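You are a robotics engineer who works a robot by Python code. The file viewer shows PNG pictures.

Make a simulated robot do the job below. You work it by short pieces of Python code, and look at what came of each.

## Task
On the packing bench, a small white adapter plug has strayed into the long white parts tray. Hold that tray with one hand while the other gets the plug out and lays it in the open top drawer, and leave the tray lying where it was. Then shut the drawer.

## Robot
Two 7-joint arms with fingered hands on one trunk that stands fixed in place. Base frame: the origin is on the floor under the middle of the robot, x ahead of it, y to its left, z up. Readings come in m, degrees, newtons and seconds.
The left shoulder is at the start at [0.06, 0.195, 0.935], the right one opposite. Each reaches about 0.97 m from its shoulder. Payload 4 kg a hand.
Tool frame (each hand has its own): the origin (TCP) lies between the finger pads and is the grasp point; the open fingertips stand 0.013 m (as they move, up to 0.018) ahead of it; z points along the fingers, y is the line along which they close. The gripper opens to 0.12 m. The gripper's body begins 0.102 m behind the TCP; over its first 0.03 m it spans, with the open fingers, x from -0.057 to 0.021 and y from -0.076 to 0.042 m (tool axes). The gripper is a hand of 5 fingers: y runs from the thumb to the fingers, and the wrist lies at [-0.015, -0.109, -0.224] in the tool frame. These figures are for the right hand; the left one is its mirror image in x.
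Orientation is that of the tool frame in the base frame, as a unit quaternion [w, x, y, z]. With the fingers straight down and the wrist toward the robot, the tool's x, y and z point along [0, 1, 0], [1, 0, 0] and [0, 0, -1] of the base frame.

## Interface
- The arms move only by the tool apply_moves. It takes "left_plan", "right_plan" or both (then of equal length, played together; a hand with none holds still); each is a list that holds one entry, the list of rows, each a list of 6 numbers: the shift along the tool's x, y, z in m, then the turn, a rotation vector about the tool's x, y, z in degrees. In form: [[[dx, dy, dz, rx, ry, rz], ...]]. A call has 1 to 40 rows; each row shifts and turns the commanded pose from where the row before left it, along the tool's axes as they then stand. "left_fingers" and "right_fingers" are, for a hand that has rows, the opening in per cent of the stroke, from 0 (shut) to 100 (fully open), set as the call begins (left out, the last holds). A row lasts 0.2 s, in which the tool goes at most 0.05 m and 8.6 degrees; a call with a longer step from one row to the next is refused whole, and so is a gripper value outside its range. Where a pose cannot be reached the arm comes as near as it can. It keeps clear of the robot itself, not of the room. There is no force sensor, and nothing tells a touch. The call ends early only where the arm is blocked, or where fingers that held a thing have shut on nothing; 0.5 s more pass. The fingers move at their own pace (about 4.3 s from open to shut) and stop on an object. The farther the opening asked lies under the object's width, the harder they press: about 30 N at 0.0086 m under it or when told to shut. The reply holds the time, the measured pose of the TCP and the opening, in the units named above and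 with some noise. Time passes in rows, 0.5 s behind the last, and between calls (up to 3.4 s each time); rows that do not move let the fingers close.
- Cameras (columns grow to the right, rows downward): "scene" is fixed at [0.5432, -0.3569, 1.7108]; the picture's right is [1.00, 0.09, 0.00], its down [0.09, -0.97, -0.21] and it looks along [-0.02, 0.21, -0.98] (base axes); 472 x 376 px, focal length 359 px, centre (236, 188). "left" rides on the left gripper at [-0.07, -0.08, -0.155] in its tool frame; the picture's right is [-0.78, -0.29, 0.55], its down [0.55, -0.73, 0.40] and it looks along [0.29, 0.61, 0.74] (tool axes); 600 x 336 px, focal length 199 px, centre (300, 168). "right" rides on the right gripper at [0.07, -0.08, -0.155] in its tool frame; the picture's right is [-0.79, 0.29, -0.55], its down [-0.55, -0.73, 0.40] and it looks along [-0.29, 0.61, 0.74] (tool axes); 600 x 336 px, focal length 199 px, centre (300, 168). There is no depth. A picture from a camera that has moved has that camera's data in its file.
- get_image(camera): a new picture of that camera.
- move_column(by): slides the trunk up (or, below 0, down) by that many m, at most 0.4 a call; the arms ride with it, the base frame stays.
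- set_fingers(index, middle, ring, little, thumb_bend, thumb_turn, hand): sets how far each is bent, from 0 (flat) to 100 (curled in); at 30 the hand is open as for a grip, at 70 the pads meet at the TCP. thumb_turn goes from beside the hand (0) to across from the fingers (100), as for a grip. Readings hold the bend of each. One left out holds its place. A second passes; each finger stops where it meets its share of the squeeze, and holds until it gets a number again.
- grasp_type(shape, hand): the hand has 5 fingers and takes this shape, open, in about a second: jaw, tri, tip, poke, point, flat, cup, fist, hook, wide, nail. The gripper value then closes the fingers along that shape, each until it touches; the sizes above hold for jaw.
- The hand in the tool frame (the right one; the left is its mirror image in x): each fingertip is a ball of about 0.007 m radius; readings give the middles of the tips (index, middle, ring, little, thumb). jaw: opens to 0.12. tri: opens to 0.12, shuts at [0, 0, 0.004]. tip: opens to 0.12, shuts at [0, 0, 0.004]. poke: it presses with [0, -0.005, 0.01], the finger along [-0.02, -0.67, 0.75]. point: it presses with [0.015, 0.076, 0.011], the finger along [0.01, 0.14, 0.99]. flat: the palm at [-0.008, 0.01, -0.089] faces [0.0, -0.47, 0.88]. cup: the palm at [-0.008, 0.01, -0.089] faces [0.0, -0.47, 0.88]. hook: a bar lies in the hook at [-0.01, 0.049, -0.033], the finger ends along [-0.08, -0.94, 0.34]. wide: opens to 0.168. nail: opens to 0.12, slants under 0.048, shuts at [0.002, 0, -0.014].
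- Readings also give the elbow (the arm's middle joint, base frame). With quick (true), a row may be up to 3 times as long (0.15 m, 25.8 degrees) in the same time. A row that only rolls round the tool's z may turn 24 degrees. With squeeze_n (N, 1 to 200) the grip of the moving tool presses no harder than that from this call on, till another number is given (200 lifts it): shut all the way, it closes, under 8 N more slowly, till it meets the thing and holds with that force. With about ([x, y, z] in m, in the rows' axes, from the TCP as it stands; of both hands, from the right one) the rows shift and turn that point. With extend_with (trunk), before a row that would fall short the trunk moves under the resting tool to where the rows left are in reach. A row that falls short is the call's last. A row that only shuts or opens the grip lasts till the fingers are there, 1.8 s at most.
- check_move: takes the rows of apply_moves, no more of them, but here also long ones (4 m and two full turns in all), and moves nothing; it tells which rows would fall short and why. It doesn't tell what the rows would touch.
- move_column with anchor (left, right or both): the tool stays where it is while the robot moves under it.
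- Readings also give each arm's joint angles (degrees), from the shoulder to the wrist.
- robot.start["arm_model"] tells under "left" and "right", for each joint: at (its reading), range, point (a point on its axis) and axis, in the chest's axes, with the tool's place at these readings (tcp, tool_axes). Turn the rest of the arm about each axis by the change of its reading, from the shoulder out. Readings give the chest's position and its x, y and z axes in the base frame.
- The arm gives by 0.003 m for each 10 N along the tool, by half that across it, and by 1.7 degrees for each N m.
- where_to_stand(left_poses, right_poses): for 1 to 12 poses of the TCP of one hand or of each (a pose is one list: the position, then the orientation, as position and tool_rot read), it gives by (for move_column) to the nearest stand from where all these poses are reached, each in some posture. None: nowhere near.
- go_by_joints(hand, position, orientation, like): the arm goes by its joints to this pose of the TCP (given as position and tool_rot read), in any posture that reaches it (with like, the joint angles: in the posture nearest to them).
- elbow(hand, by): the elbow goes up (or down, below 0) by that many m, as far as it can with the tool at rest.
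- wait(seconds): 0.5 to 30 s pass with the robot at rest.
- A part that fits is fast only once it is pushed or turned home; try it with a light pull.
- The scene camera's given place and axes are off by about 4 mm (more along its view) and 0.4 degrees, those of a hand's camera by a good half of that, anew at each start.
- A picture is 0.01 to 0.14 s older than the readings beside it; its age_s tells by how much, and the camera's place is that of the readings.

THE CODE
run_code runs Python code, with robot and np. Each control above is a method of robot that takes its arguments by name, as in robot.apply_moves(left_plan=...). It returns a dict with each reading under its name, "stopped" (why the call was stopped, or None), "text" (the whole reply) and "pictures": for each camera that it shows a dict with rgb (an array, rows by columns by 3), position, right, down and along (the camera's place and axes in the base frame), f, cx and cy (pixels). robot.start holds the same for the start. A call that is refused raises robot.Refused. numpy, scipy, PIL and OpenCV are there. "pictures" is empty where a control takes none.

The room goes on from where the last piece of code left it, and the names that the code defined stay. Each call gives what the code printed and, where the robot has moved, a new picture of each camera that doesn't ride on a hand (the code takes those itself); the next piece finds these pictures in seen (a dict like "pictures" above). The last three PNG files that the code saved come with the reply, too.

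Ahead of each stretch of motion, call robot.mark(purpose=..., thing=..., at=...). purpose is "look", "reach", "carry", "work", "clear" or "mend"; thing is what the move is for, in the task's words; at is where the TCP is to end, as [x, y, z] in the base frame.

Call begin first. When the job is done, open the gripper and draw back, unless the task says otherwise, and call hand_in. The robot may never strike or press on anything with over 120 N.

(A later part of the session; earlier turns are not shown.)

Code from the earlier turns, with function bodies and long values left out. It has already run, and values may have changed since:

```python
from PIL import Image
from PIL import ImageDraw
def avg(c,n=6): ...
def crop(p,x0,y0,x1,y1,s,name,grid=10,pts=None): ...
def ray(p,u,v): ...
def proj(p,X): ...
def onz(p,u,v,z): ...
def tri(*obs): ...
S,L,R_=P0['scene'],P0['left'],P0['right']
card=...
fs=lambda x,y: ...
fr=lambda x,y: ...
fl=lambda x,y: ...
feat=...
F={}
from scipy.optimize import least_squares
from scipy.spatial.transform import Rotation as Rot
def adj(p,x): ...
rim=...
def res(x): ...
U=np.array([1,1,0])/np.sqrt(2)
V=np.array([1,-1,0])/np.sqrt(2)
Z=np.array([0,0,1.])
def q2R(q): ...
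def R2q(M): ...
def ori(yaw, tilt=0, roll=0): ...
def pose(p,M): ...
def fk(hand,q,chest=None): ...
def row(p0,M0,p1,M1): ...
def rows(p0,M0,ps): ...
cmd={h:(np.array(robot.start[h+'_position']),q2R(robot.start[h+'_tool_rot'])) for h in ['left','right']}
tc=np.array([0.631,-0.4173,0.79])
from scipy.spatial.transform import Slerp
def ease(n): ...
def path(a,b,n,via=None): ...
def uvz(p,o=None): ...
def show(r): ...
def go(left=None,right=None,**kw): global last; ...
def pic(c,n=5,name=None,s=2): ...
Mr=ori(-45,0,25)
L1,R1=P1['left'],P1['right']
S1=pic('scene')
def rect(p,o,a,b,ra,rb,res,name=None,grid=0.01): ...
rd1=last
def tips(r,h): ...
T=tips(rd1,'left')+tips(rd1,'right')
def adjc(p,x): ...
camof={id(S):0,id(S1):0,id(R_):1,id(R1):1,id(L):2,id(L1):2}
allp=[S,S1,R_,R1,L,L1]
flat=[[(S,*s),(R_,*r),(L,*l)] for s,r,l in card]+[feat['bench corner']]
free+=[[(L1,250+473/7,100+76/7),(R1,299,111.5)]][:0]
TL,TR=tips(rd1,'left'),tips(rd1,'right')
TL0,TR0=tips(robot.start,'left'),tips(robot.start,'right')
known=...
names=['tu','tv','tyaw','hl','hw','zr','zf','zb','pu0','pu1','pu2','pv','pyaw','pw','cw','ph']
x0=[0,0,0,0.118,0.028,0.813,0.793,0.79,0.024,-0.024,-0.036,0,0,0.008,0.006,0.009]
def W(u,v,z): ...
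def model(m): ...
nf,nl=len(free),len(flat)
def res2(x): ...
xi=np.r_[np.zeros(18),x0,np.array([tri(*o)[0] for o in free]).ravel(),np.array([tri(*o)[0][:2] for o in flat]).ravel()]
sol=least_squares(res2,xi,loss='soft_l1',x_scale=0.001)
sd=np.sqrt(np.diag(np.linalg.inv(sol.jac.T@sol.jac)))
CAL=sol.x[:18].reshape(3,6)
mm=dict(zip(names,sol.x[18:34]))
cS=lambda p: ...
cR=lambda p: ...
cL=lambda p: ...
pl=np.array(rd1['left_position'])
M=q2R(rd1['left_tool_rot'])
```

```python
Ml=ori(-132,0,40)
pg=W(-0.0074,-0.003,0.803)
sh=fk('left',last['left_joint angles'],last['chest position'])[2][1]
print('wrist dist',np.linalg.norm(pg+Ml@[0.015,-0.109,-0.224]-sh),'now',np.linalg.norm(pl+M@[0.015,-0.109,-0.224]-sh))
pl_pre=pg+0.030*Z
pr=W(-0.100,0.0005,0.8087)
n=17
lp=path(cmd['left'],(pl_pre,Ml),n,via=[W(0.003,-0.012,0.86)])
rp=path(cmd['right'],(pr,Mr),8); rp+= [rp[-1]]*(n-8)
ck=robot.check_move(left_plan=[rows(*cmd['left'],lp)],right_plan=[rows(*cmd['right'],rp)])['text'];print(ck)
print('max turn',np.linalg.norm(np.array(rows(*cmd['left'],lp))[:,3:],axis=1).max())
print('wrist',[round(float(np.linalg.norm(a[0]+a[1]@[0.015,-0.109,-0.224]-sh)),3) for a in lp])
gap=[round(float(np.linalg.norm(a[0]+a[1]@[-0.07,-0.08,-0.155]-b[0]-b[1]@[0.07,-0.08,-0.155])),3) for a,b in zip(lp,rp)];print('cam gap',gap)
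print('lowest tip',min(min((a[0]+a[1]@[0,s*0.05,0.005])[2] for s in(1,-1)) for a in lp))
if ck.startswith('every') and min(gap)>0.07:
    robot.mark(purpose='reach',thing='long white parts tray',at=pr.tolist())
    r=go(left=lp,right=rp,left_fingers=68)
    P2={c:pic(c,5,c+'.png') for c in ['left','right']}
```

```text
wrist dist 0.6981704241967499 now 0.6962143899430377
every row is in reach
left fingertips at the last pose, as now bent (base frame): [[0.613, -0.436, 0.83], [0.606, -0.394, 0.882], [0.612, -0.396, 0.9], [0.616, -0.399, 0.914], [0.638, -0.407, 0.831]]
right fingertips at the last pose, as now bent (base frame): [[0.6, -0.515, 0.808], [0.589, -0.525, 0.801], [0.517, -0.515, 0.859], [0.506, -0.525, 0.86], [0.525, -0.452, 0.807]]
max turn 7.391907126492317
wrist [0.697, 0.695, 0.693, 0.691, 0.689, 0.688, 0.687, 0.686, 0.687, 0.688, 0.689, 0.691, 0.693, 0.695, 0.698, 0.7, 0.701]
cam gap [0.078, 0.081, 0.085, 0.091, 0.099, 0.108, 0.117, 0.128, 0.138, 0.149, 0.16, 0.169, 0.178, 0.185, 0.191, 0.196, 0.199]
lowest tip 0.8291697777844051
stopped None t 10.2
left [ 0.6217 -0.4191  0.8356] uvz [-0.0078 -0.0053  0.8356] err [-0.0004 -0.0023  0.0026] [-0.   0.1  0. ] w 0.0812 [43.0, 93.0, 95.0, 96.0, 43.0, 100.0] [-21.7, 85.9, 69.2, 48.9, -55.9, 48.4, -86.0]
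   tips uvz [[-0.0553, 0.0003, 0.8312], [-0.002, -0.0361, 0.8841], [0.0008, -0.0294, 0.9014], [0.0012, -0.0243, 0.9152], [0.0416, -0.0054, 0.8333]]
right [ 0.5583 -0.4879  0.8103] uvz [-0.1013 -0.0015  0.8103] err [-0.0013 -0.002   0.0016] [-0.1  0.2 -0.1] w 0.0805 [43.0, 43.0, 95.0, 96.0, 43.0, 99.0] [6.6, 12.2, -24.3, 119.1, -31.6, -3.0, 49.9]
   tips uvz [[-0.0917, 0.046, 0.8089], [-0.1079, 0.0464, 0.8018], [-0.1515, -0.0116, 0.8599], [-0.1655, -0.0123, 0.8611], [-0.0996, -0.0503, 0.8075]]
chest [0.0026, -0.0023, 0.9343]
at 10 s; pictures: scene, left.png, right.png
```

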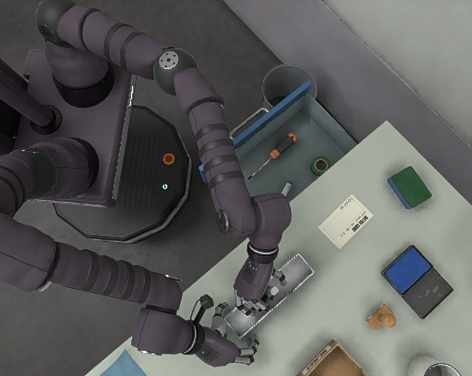

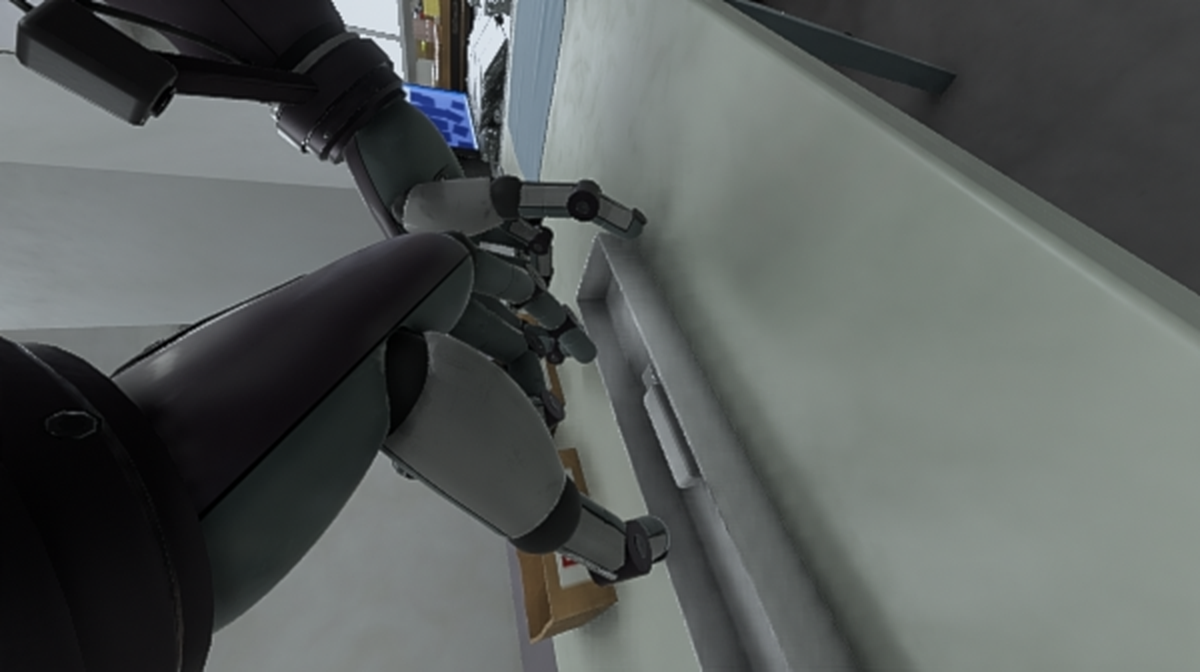

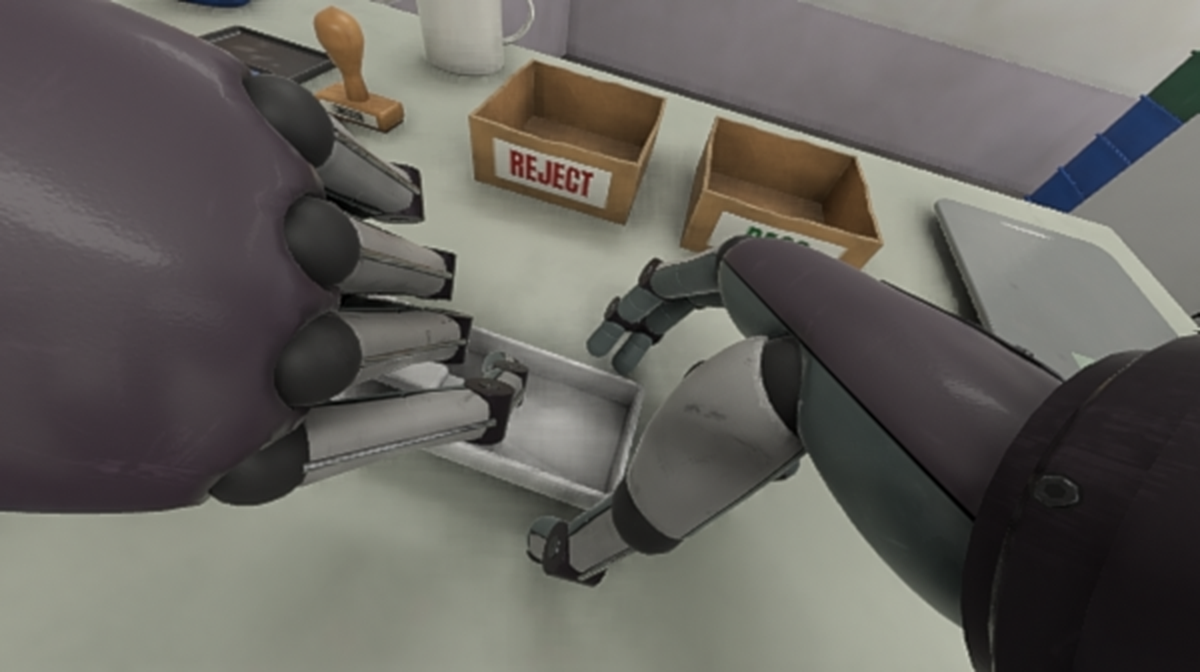

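```python
pr2=pr-0.001*Z+0.0004*V
robot.mark(purpose='reach',thing='long white parts tray',at=pr2.tolist())
r=go(right=[(pr2,Mr)]*2,right_fingers=38,squeeze_n=10)
P3={c:pic(c,5) for c in ['left','right']}
def overlay(p,m,x0,y0,x1,y1,s,name,pts=(),gain=1.0):
    im=Image.fromarray(np.clip(p['rgb']*float(gain),0,255).astype(np.uint8)).crop((x0,y0,x1,y1)).resize(((x1-x0)*s,(y1-y0)*s),Image.BICUBIC); d=ImageDraw.Draw(im,'RGBA')
    f=lambda X:tuple((proj(p,X)-[x0,y0])*s)
    def box(u0,u1,v0,v1,z,col):
        c=[W(u0,v0,z),W(u1,v0,z),W(u1,v1,z),W(u0,v1,z)]
        for i in range(4): d.line([f(c[i]),f(c[(i+1)%4])],fill=col)
    if m:
        box(m['tu']-m['hl'],m['tu']+m['hl'],m['tv']-m['hw'],m['tv']+m['hw'],m['zr'],(255,0,0,150))
        box(m['tu']-m['hl']-.0012,m['tu']+m['hl']+.0012,m['tv']-m['hw']-.0012,m['tv']-m['hw']-.0012,m['zb'],(255,255,0,150))
        box(m['tu']-m['hl'],m['tu']+m['hl'],m['tv']+m['hw']-.0012,m['tv']+m['hw']-.0012,m['zf'],(255,255,0,150))
        box(m['pu1'],m['pu0'],m['pv']-m['pw'],m['pv']+m['pw'],m['zf']+m['ph'],(0,255,0,150))
        box(m['pu2'],m['pu1'],m['pv']-m['cw'],m['pv']+m['cw'],m['zf']+m['ph']/2+.0022,(0,200,255,150))
    for X in pts:
        u,v=f(X); d.ellipse([u-3,v-3,u+3,v+3],outline='red')
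    im.save(name)
T=tips(r,'left')+tips(r,'right')
overlay(cL(P3['left']),mm,270,95,390,290,6,'a.png',T,1.4)
overlay(cR(P3['right']),mm,160,140,340,290,6,'b.png',T)
```

```text
stopped None t 11.1
left [ 0.6215 -0.4191  0.8356] uvz [-0.008  -0.0054  0.8356] err [-0.0006 -0.0024  0.0026] [-0.   0.1  0. ] w 0.0812 [43.0, 93.0, 95.0, 96.0, 43.0, 100.0] [-21.8, 85.9, 69.2, 48.8, -55.9, 48.5, -86.0]
   tips uvz [[-0.0555, 0.0002, 0.8312], [-0.0022, -0.0363, 0.8841], [0.0007, -0.0295, 0.9014], [0.001, -0.0244, 0.9152], [0.0415, -0.0056, 0.8333]]
right [ 0.5582 -0.486   0.8087] uvz [-0.1001 -0.0029  0.8087] err [-0.0001 -0.0038  0.001 ] [-0.1  0.2 -0.1] w 0.0562 [52.0, 52.0, 96.0, 97.0, 51.0, 100.0] [6.2, 12.5, -24.6, 119.1, -31.4, -3.1, 49.8]
   tips uvz [[-0.0906, 0.0312, 0.8092], [-0.1057, 0.0313, 0.8008], [-0.1517, -0.0134, 0.86], [-0.1659, -0.0128, 0.8613], [-0.0975, -0.0403, 0.8055]]
chest [0.0025, -0.0023, 0.9343]
at 11 s; pictures: scene, a.png, b.png
```

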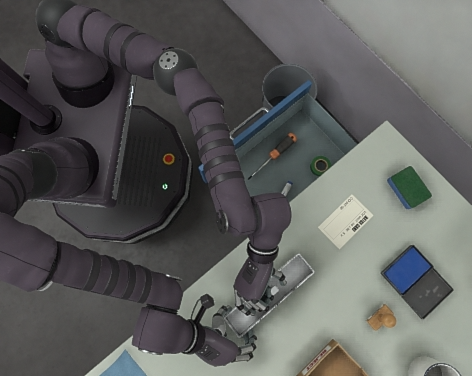

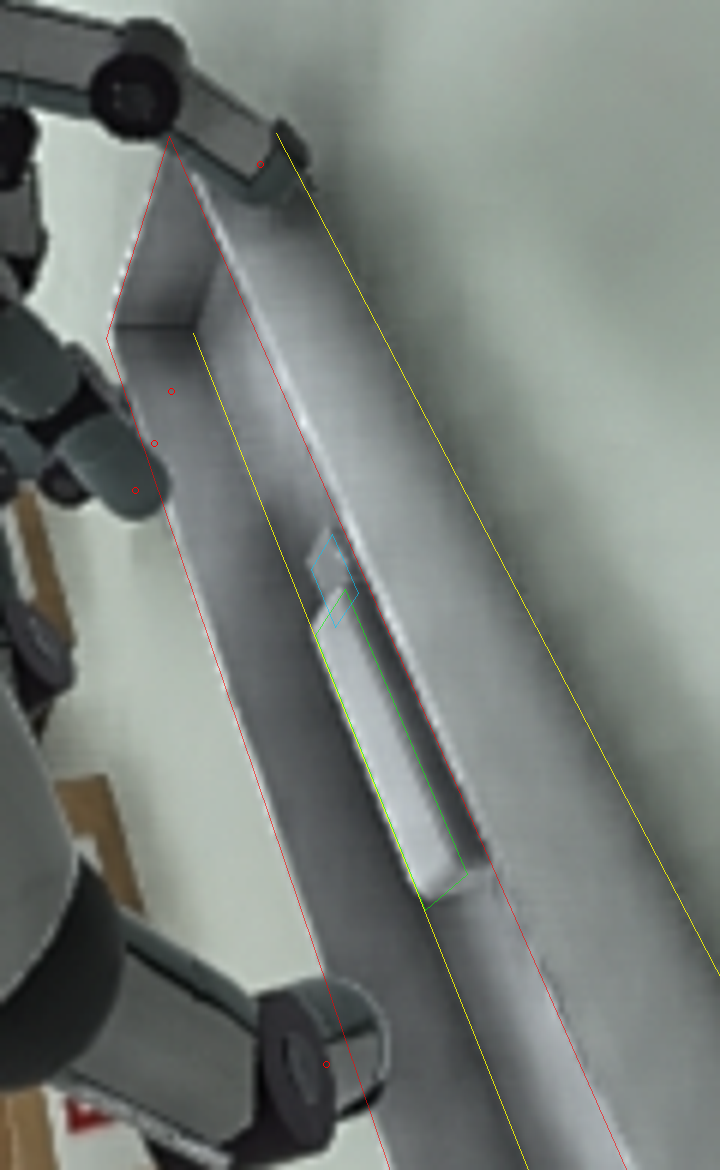

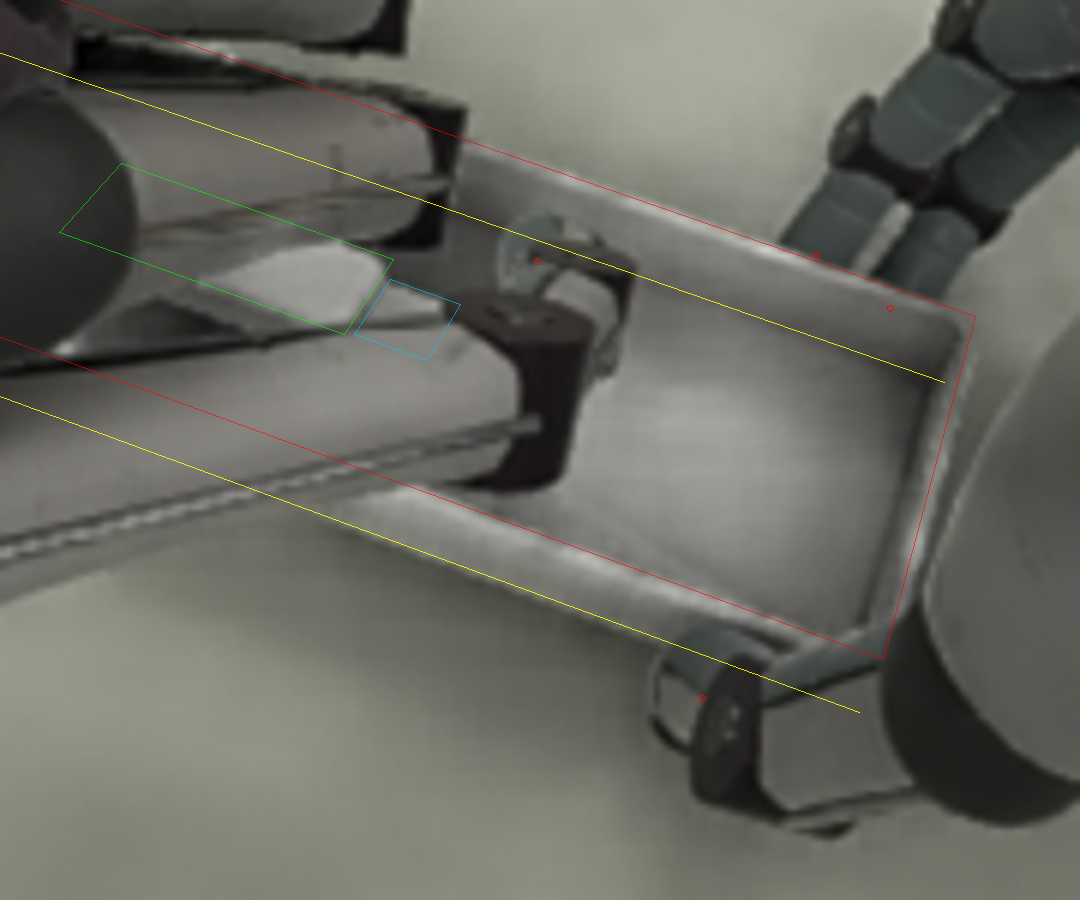

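```python
Ml2=Ml@Rot.from_rotvec([-np.radians(0.6),0,0]).as_matrix()
pg2=cmd['left'][0]-0.031*Z+0.0015*V+0.0005*U
robot.mark(purpose='reach',thing='small white adapter plug',at=pg2.tolist())
r=go(left=path(cmd['left'],(pg2,Ml2),6))
print(r['left_fingertips'])
P4={c:pic(c,5) for c in ['left','right']}
T=tips(r,'left')+tips(r,'right')
overlay(cL(P4['left']),mm,250,95,390,310,5,'a.png',T,1.4)
overlay(cR(P4['right']),mm,140,150,340,290,6,'b.png',T)
S4=pic('scene');overlay(cS(S4),None,200,240,325,370,8,'c.png',T)
```

```text
stopped None t 13.1
left [ 0.6242 -0.4206  0.8048] uvz [-0.0071 -0.0025  0.8048] err [-0.0002 -0.001   0.0028] [0.1 0.3 0. ] w 0.0806 [43.0, 93.0, 95.0, 96.0, 43.0, 100.0] [-20.8, 88.2, 68.7, 49.1, -55.7, 46.6, -88.0]
   tips uvz [[-0.0552, 0.0037, 0.8026], [-0.0009, -0.0334, 0.8531], [0.002, -0.0267, 0.8704], [0.0025, -0.0217, 0.8843], [0.0425, -0.0018, 0.8026]]
right [ 0.5579 -0.4865  0.8088] uvz [-0.1006 -0.0028  0.8088] err [-0.0006 -0.0037  0.0011] [-0.1  0.2  0. ] w 0.0538 [52.0, 52.0, 100.0, 100.0, 52.0, 100.0] [6.4, 12.5, -24.5, 119.0, -31.4, -3.1, 49.9]
   tips uvz [[-0.0902, 0.0313, 0.8077], [-0.1063, 0.0314, 0.8009], [-0.1558, -0.01, 0.8689], [-0.1704, -0.0094, 0.8678], [-0.0976, -0.0388, 0.8057]]
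chest [0.0024, -0.0022, 0.9343]
[[0.0014, 0.0483, 0.0044], [0.0079, -0.0074, -0.0567], [0.0243, -0.0099, -0.0655], [0.0371, -0.01, -0.0728], [0.0011, -0.0496, 0.0034]]
at 13 s; pictures: scene, a.png, b.png, c.png
```

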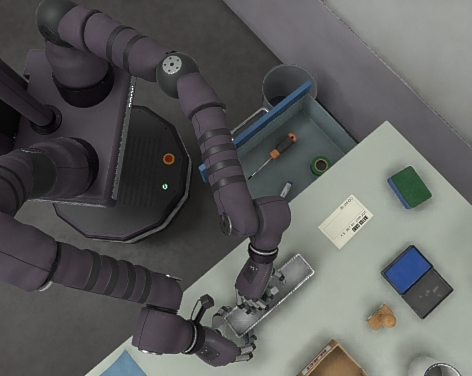

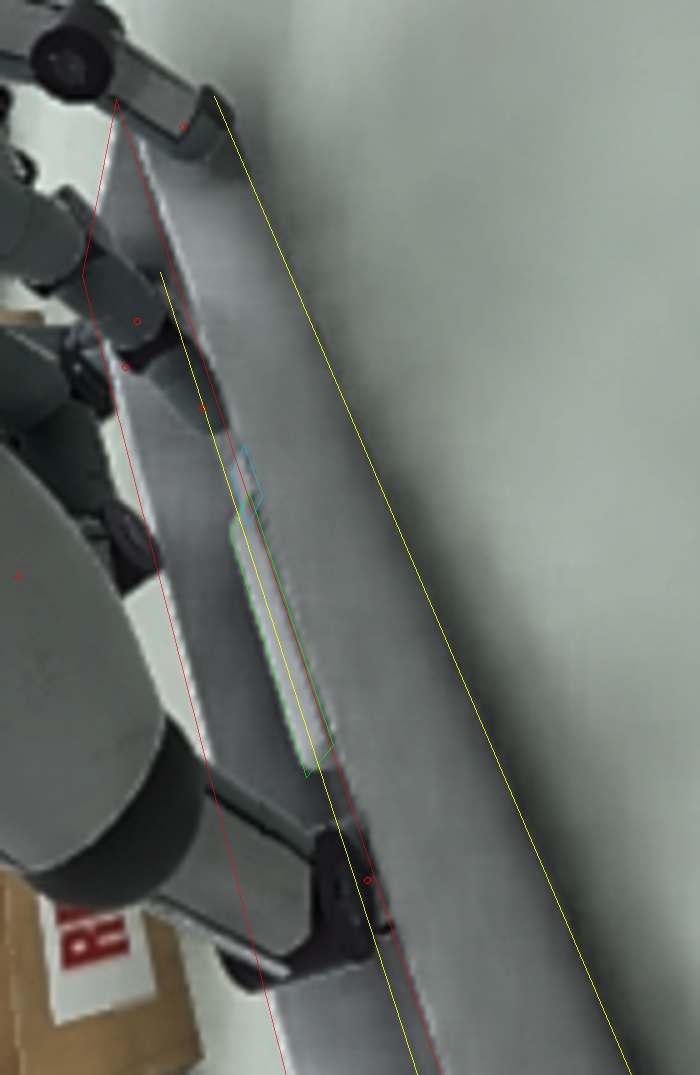

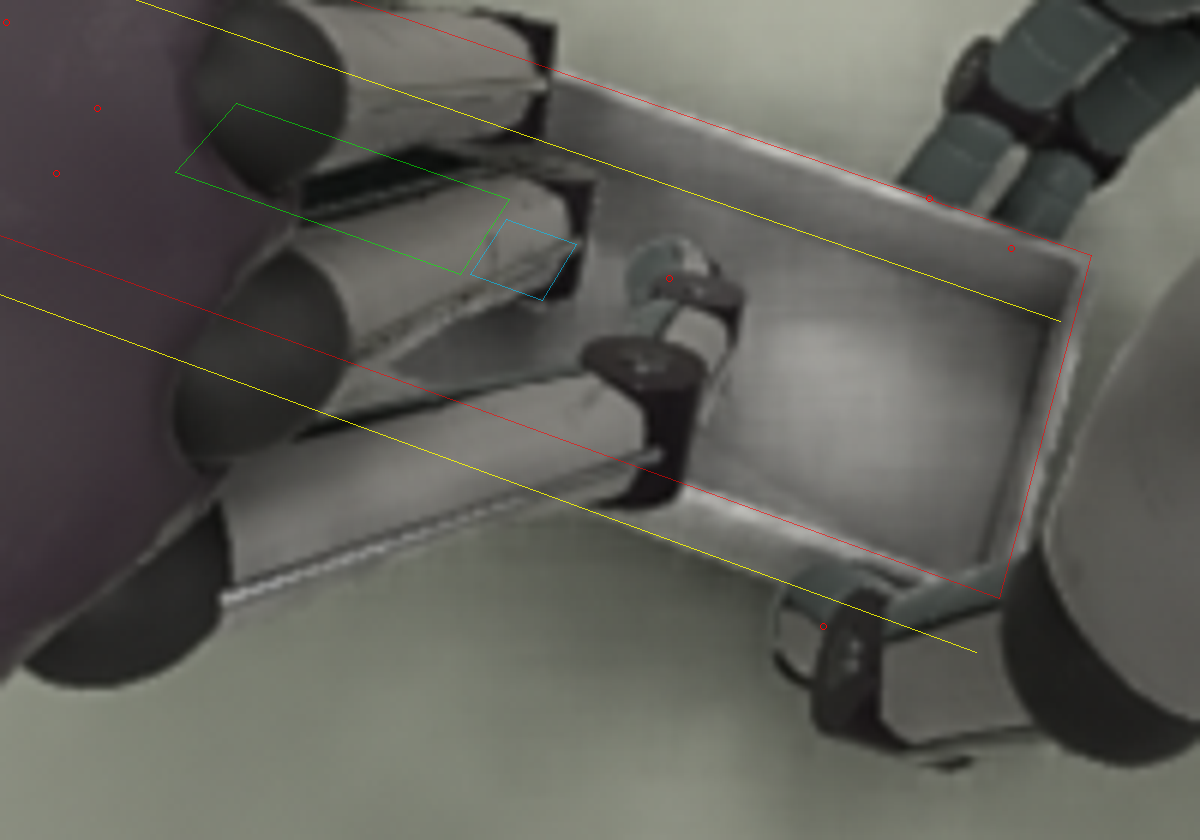

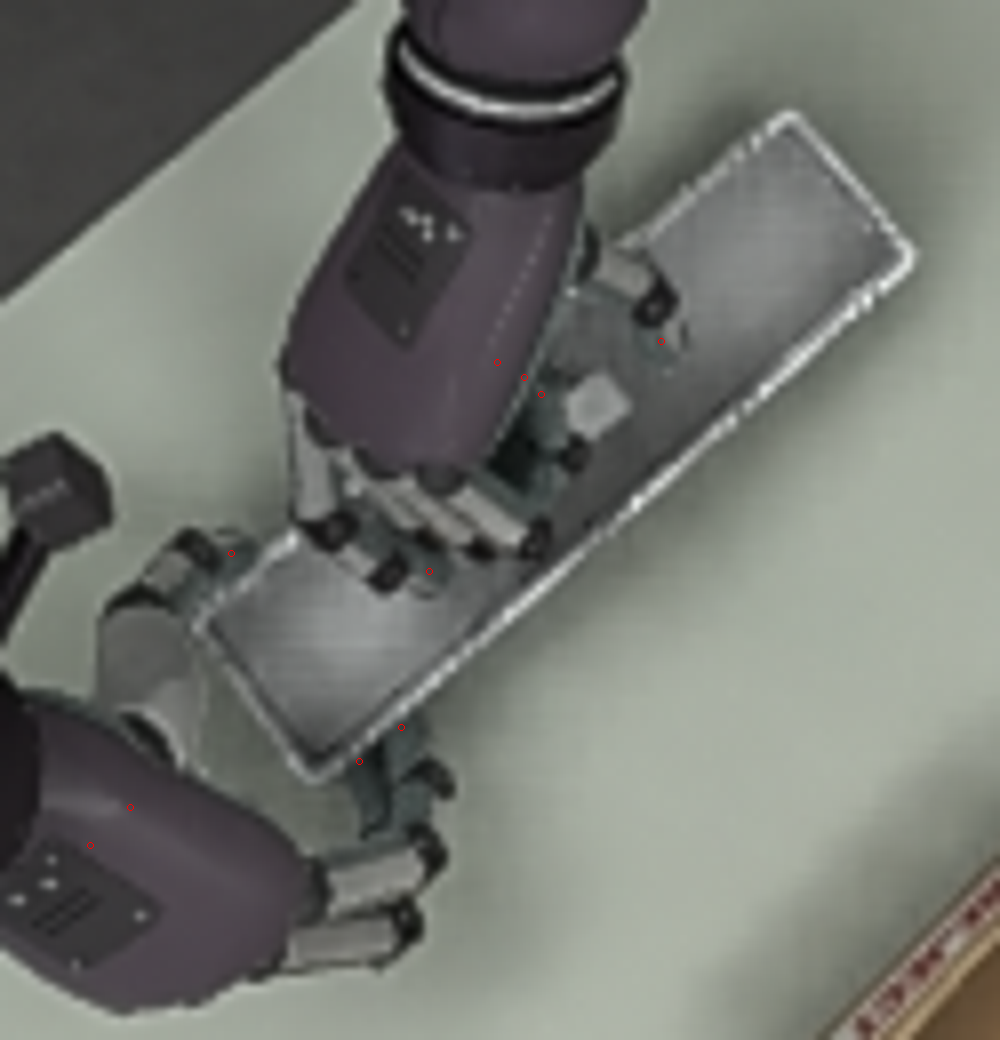

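```python
Ml3=Rot.from_rotvec([0,0,np.radians(-2.3)]).as_matrix()@Ml2
pg3=pg2-0.0020*V
robot.mark(purpose='reach',thing='small white adapter plug',at=pg3.tolist())
r=go(left=[(pg3,Ml3)]*7,left_fingers=35,squeeze_n=6)
print(r['left_fingertips'])
P5={c:pic(c,5) for c in ['left','right']}
T=tips(r,'left')+tips(r,'right')
overlay(cL(P5['left']),None,250,95,390,310,5,'a.png',T,1.4)
overlay(cR(P5['right']),mm,140,150,340,290,6,'b.png',T)
S4=pic('scene');overlay(cS(S4),None,200,240,325,370,8,'c.png',T)
```

```text
stopped None t 15.1
left [ 0.6221 -0.4194  0.8051] uvz [-0.0078 -0.0048  0.8051] err [-0.0009 -0.0013  0.0031] [-0.   0.5  0.1] w 0.0583 [51.0, 100.0, 100.0, 100.0, 50.0, 100.0] [-20.6, 88.9, 70.5, 47.6, -54.8, 49.0, -91.6]
   tips uvz [[-0.0432, -0.0019, 0.8019], [-0.0007, -0.0436, 0.8623], [-0.0008, -0.037, 0.8802], [-0.0006, -0.0299, 0.8939], [0.0283, -0.0016, 0.8026]]
right [ 0.558  -0.4864  0.8088] uvz [-0.1005 -0.0028  0.8088] err [-0.0005 -0.0037  0.0011] [-0.1  0.2  0. ] w 0.0538 [52.0, 52.0, 100.0, 100.0, 52.0, 100.0] [6.4, 12.5, -24.5, 119.0, -31.4, -3.1, 49.9]
   tips uvz [[-0.09, 0.0313, 0.8077], [-0.1062, 0.0314, 0.8009], [-0.1556, -0.01, 0.8689], [-0.1703, -0.0094, 0.8678], [-0.0974, -0.0388, 0.8057]]
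chest [0.0024, -0.0022, 0.9343]
[[-0.0002, 0.0354, 0.0044], [0.0078, -0.0068, -0.0687], [0.0244, -0.0066, -0.078], [0.0387, -0.0066, -0.0838], [0.0011, -0.0361, 0.0039]]
at 15 s; pictures: scene, a.png, b.png, c.png
```

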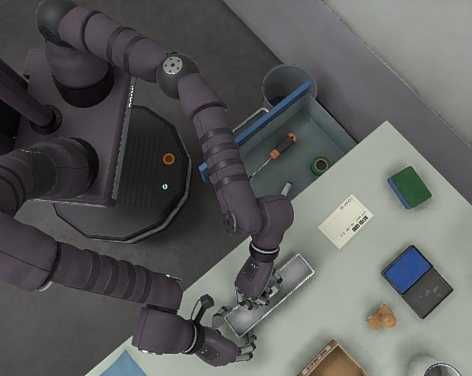

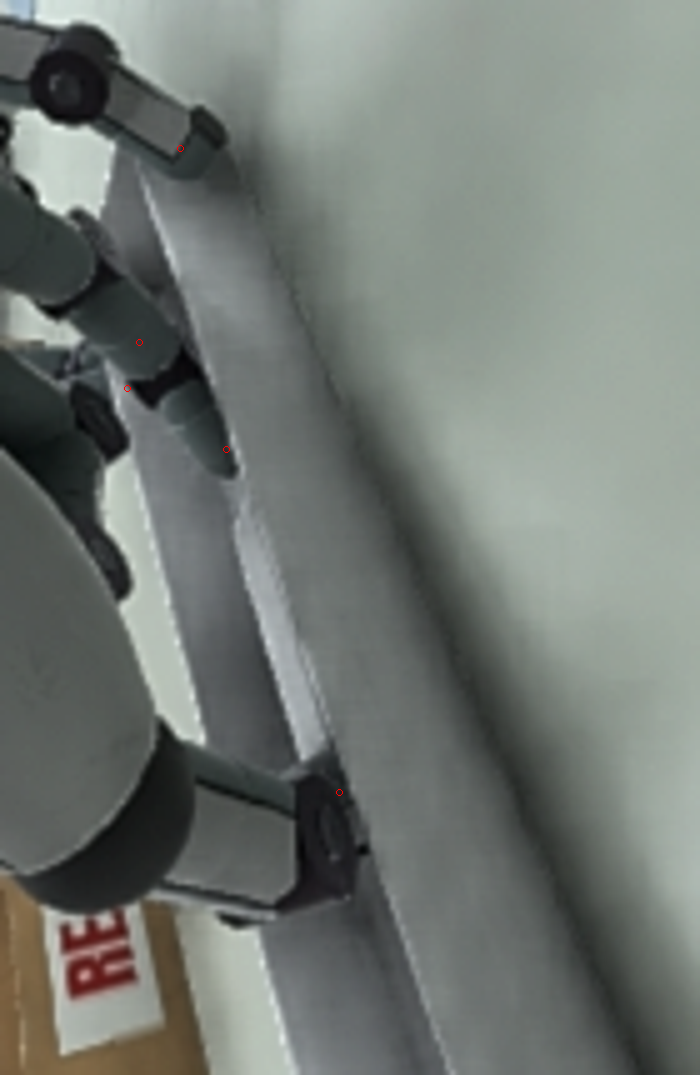

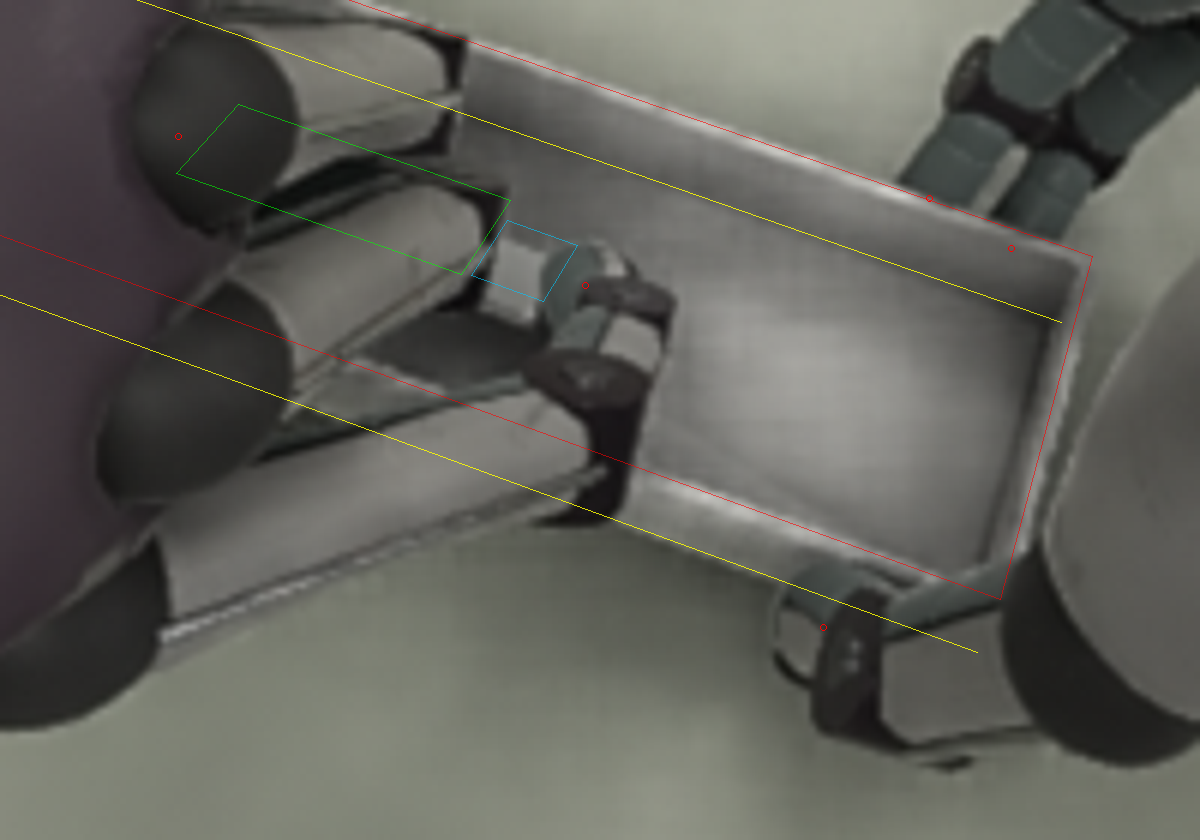

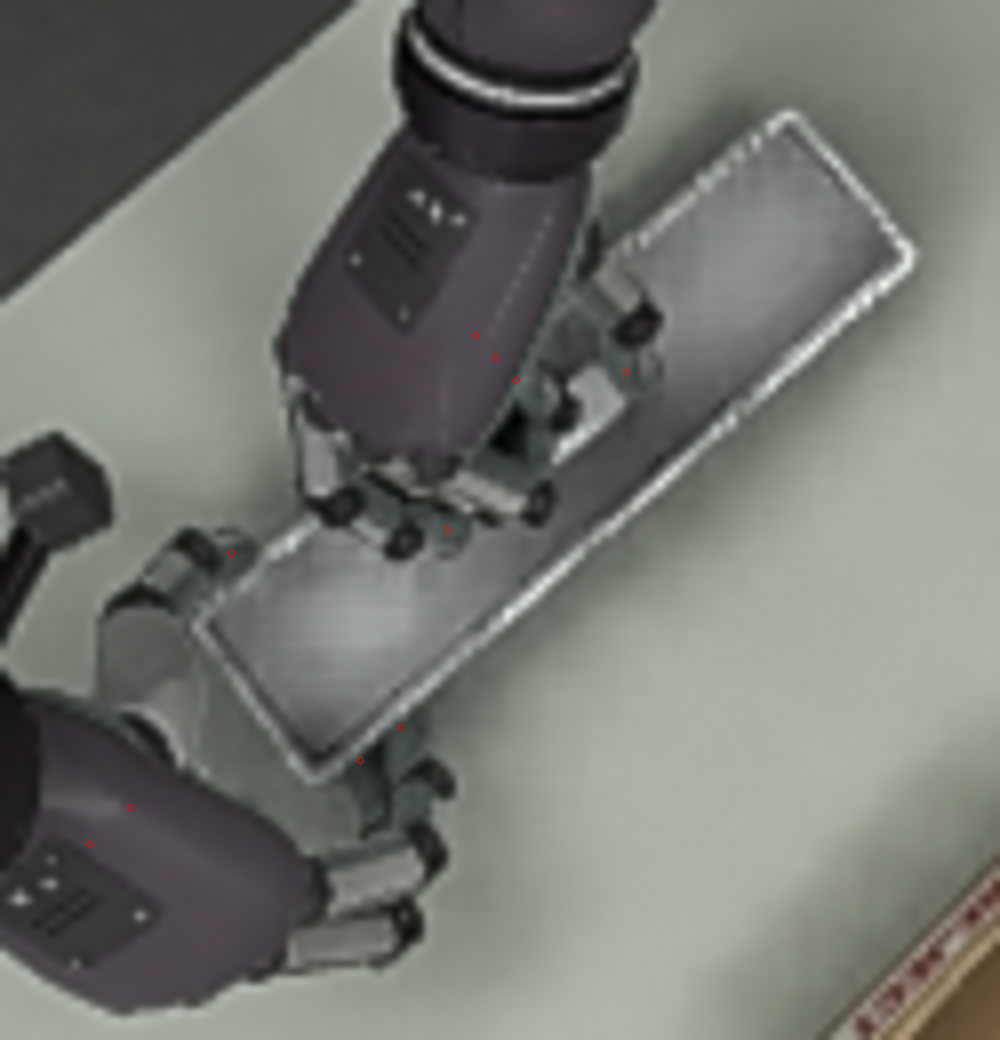

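```python
pup=pg3+0.055*Z-0.008*V+0.004*U
robot.mark(purpose='carry',thing='small white adapter plug',at=pup.tolist())
r=go(left=path(cmd['left'],(pup,Ml3),8,via=[pg3+0.03*Z]))
print(r['left_fingertips'])
P6={c:pic(c,5,c+'.png') for c in ['left','right']}
T=tips(r,'left')+tips(r,'right')
overlay(cL(P6['left']),None,260,150,360,290,8,'a.png',T,1.4)
```

```text
stopped None t 17.3
left [ 0.6197 -0.41    0.8582] uvz [-0.0028 -0.0132  0.8582] err [ 0.0001 -0.0017  0.0012] [-0.   0.3  0.2] w 0.0578 [51.0, 100.0, 100.0, 100.0, 51.0, 100.0] [-21.2, 84.2, 70.9, 48.2, -53.1, 52.1, -89.4]
   tips uvz [[-0.0382, -0.0104, 0.8549], [0.0022, -0.052, 0.9166], [0.004, -0.0456, 0.9331], [0.0043, -0.0378, 0.9471], [0.0333, -0.0099, 0.8557]]
right [ 0.5581 -0.4865  0.8089] uvz [-0.1005 -0.0026  0.8089] err [-0.0005 -0.0035  0.0012] [-0.1  0.1 -0.1] w 0.0538 [52.0, 52.0, 100.0, 100.0, 52.0, 100.0] [6.4, 12.4, -24.5, 119.1, -31.4, -3.1, 49.8]
   tips uvz [[-0.09, 0.0314, 0.8078], [-0.1061, 0.0316, 0.801], [-0.1555, -0.0099, 0.8691], [-0.1701, -0.0092, 0.8681], [-0.0975, -0.0386, 0.8057]]
chest [0.0026, -0.0023, 0.9343]
[[-0.0002, 0.0354, 0.0044], [0.0081, -0.0048, -0.0697], [0.0237, -0.0064, -0.0782], [0.0387, -0.0066, -0.0838], [0.0011, -0.0361, 0.0039]]
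at 17 s; pictures: scene, left.png, right.png, a.png
```

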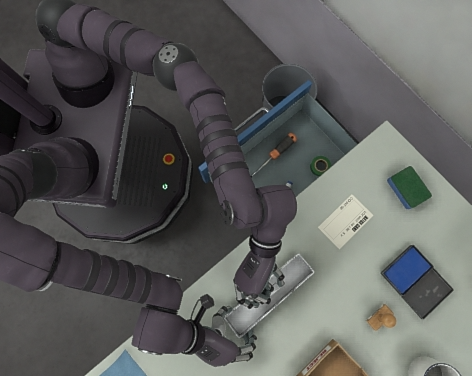

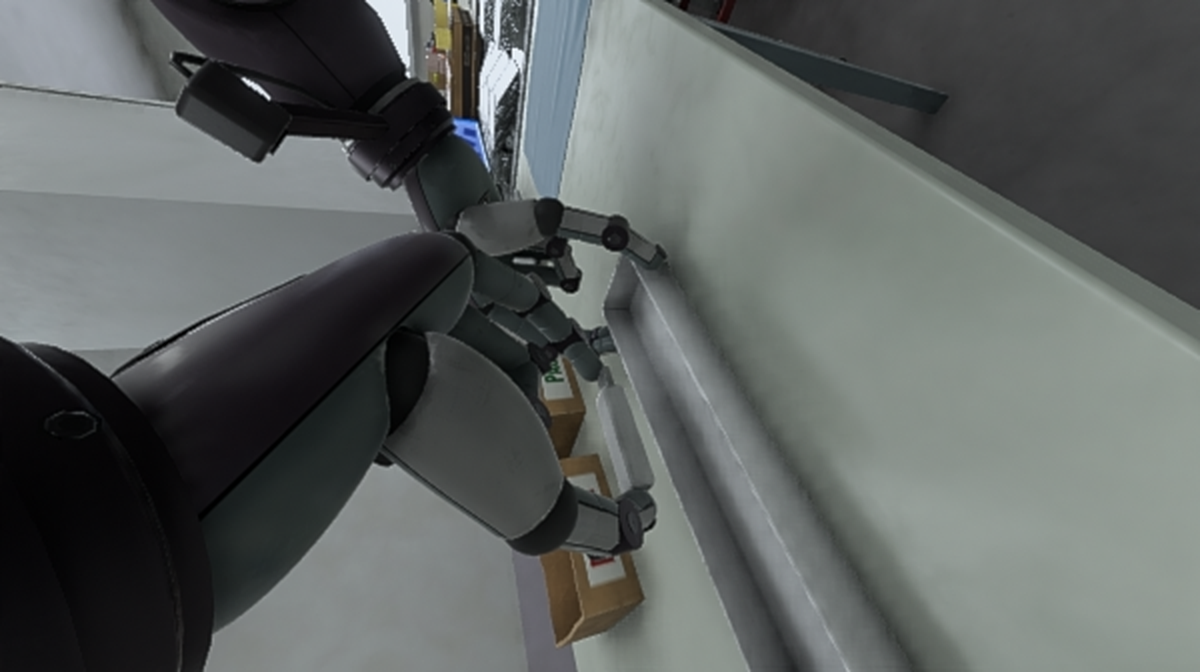

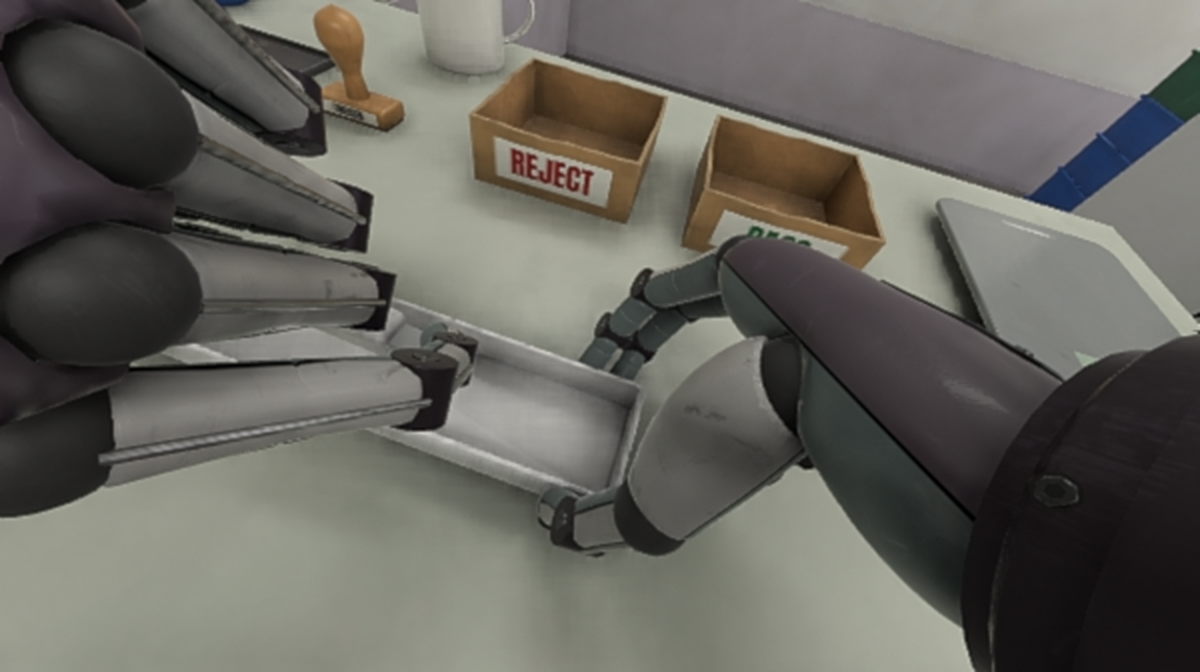

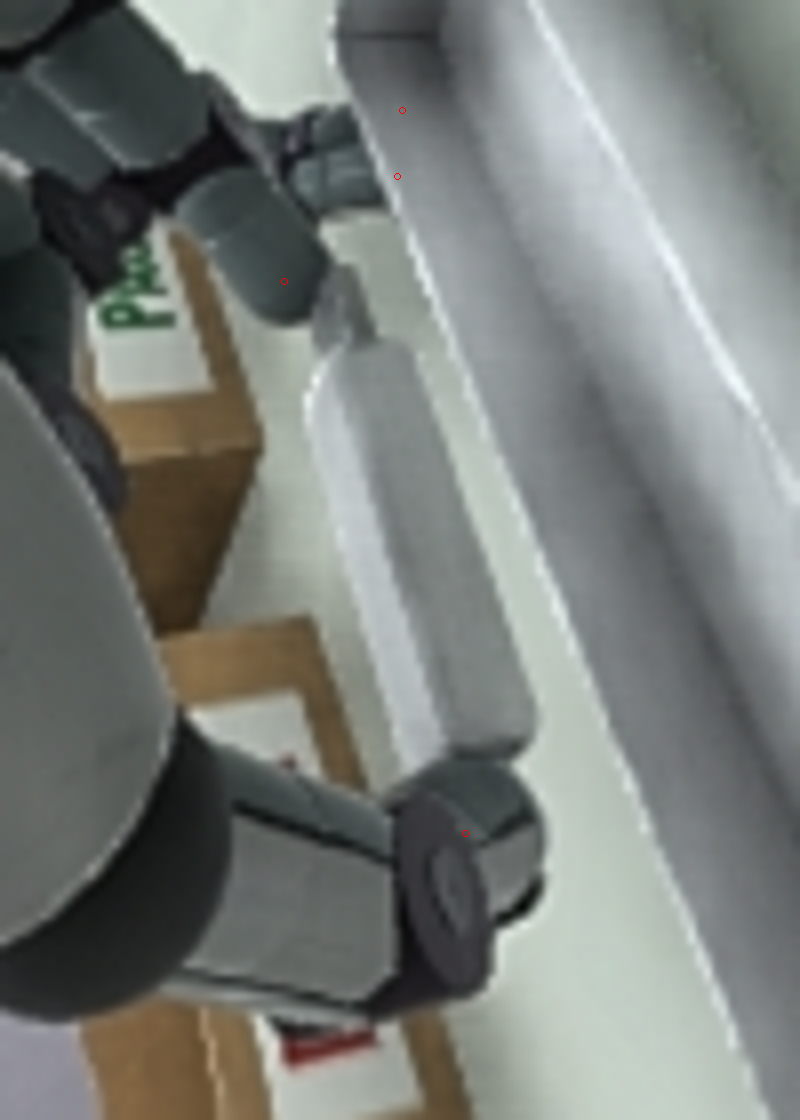

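```python
cc={id(S):cS(S),id(R_):cR(R_),id(L):cL(L)}
for k,v in feat.items():
    X,e=tri(*[(cc[id(p)],a,b) for p,a,b in v]); F[k]=X; print(k,uvz(X),e)
Md=ori(-134,0,10)
pd_pre=W(0.195,-0.228,0.675)
lp=path(cmd['left'],(pd_pre,Md),18,via=[W(0.10,-0.14,0.89),W(0.195,-0.235,0.90),W(0.195,-0.228,0.80)])
# finish the turn before the hand sinks under the bench top
sl=Slerp([0,1],Rot.from_matrix([cmd['left'][1],Md])); e=np.r_[np.clip(ease(11),0,1),np.ones(7)]
lp=[(p,sl(s).as_matrix()) for (p,_),s in zip(lp,e)]
for p,M in lp: print(uvz(p),'cam',uvz(p+M@[-0.07,-0.08,-0.155]),'side',uvz(p+M@[0.058,0.03,-0.08]))
print(np.linalg.norm(np.array(rows(*cmd['left'],lp))[:,:3],axis=1).max())
print(robot.check_move(left_plan=[rows(*cmd['left'],lp+[(pd_pre-0.045*Z,Md)])])['text'])
```

```text
bench corner [ 0.5462 -0.1393  0.7897] [0.0009, 0.0009, 0.0009]
front top left outer [ 0.4863 -0.3775  0.7498] [0.0009, 0.0005, 0.001]
front top left inner [ 0.4862 -0.3625  0.7506] [0.0012, 0.0007, 0.0008]
front top right outer [ 0.0711 -0.3759  0.754 ] [0.0003, 0.0003]
front top right inner [ 0.0713 -0.363   0.7527] [0.0008, 0.0008]
front bottom right inner [ 0.0708 -0.3614  0.6064] [0.0, 0.0]
box top left [ 0.4669 -0.3552  0.7254] [0.001, 0.0009, 0.0002]
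box top right [ 0.088  -0.3551  0.7229] [0.0004, 0.0004]
floor left [ 0.4638 -0.3509  0.6194] [0.0018, 0.0011, 0.0017]
screwdriver tip [ 0.178  -0.2837  0.625 ] [0.0007, 0.0004, 0.0004]
screwdriver hole [ 0.3664 -0.2938  0.6517] [0.0003, 0.0003, 0.0006]
tape [ 0.378  -0.1708  0.639 ] [0.0002, 0.0006, 0.0004]
pen end [ 0.2712 -0.1931  0.6314] [0.0003, 0.0004, 0.0004]
pen cap [ 0.1455 -0.1484  0.6313] [0.0003, 0.0003]
handle l [ 0.3457 -0.4126  0.6925] [0.0019, 0.0009, 0.0011]
handle r [ 0.2115 -0.4109  0.6958] [0.0011, 0.0015, 0.0006]
[ 0.0075 -0.0243  0.8602] cam [ 0.0871 -0.1762  0.9371] side [-0.0218 -0.0287  0.9592]
[ 0.022  -0.0421  0.8645] cam [ 0.1016 -0.191   0.9471] side [-0.0072 -0.0427  0.9635]
[ 0.04   -0.0636  0.8691] cam [ 0.1194 -0.2084  0.959 ] side [ 0.0107 -0.0593  0.968 ]
[ 0.0604 -0.0875  0.8733] cam [ 0.1396 -0.227   0.9712] side [ 0.0311 -0.0775  0.9718]
[ 0.082  -0.1123  0.8761] cam [ 0.1611 -0.2456  0.9824] side [ 0.0527 -0.0963  0.9738]
[ 0.1038 -0.1366  0.8765] cam [ 0.1826 -0.263   0.991 ] side [ 0.0744 -0.1144  0.973 ]
[ 0.1244 -0.1591  0.8737] cam [ 0.2032 -0.2783  0.9958] side [ 0.0951 -0.131   0.9686]
[ 0.143  -0.1788  0.8669] cam [ 0.2216 -0.291   0.9956] side [ 0.1138 -0.1453  0.9601]
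[ 0.1589 -0.1951  0.8558] cam [ 0.2373 -0.3009  0.9898] side [ 0.1296 -0.1571  0.9472]
[ 0.1715 -0.2077  0.8403] cam [ 0.2499 -0.3083  0.9784] side [ 0.1423 -0.1661  0.9302]
[ 0.1809 -0.2167  0.821 ] cam [ 0.2593 -0.3139  0.9615] side [ 0.1517 -0.1729  0.9098]
[ 0.1874 -0.2225  0.7986] cam [ 0.2657 -0.3197  0.9391] side [ 0.1581 -0.1787  0.8875]
[ 0.1914 -0.2258  0.7745] cam [ 0.2697 -0.323   0.9149] side [ 0.1621 -0.1821  0.8633]
[ 0.1936 -0.2274  0.7498] cam [ 0.2719 -0.3246  0.8903] side [ 0.1643 -0.1837  0.8387]
[ 0.1946 -0.228   0.7262] cam [ 0.2729 -0.3252  0.8666] side [ 0.1653 -0.1842  0.815 ]
[ 0.1949 -0.2281  0.705 ] cam [ 0.2732 -0.3253  0.8454] side [ 0.1657 -0.1843  0.7938]
[ 0.195  -0.228   0.6875] cam [ 0.2733 -0.3253  0.828 ] side [ 0.1658 -0.1843  0.7764]
[ 0.195 -0.228  0.675] cam [ 0.2733 -0.3252  0.8155] side [ 0.1658 -0.1843  0.7639]
0.033018814337361965
every row is in reach
left fingertips at the last pose, as now bent (base frame): [[0.584, -0.143, 0.627], [0.608, -0.111, 0.701], [0.619, -0.12, 0.712], [0.629, -0.128, 0.72], [0.635, -0.092, 0.627]]
at 17 s; pictures: scene
```

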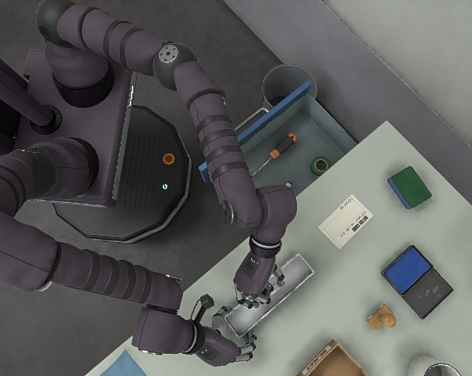

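```python
robot.mark(purpose='carry',thing='small white adapter plug',at=pd_pre.tolist())
r=go(left=lp); print(r['left_elbow']); rd7=r
P7={c:pic(c,5,c+'.png') for c in ['left','right']}
```

```text
stopped stopped in row 3 (left hand): the held thing left the tool; the commanded pose is now the measured one t 18.4
left [ 0.6125 -0.3498  0.8703] uvz [ 0.0346 -0.0608  0.8703] err [-0.1604  0.1672  0.1953] [-0.7 24.4  0.5] w 0.0414 [56.0, 93.0, 95.0, 96.0, 56.0, 100.0] [-13.6, 78.9, 71.5, 58.5, -51.7, 56.7, -83.6]
   tips uvz [[0.0065, -0.0574, 0.8661], [0.0426, -0.0857, 0.9205], [0.0455, -0.079, 0.9386], [0.0466, -0.0716, 0.9516], [0.0636, -0.059, 0.8669]]
right [ 0.558  -0.4864  0.8088] uvz [-0.1005 -0.0028  0.8088] err [-0.0005 -0.0037  0.0011] [-0.1  0.1 -0.1] w 0.0537 [52.0, 52.0, 100.0, 100.0, 52.0, 100.0] [6.5, 12.5, -24.4, 119.1, -31.5, -3.2, 49.9]
   tips uvz [[-0.09, 0.0312, 0.8077], [-0.1061, 0.0315, 0.8009], [-0.1555, -0.01, 0.869], [-0.1701, -0.0094, 0.868], [-0.0975, -0.0388, 0.8056]]
chest [0.0026, -0.0021, 0.9348]
[0.3915, 0.1047, 1.028]
at 18 s; pictures: scene, left.png, right.png
```

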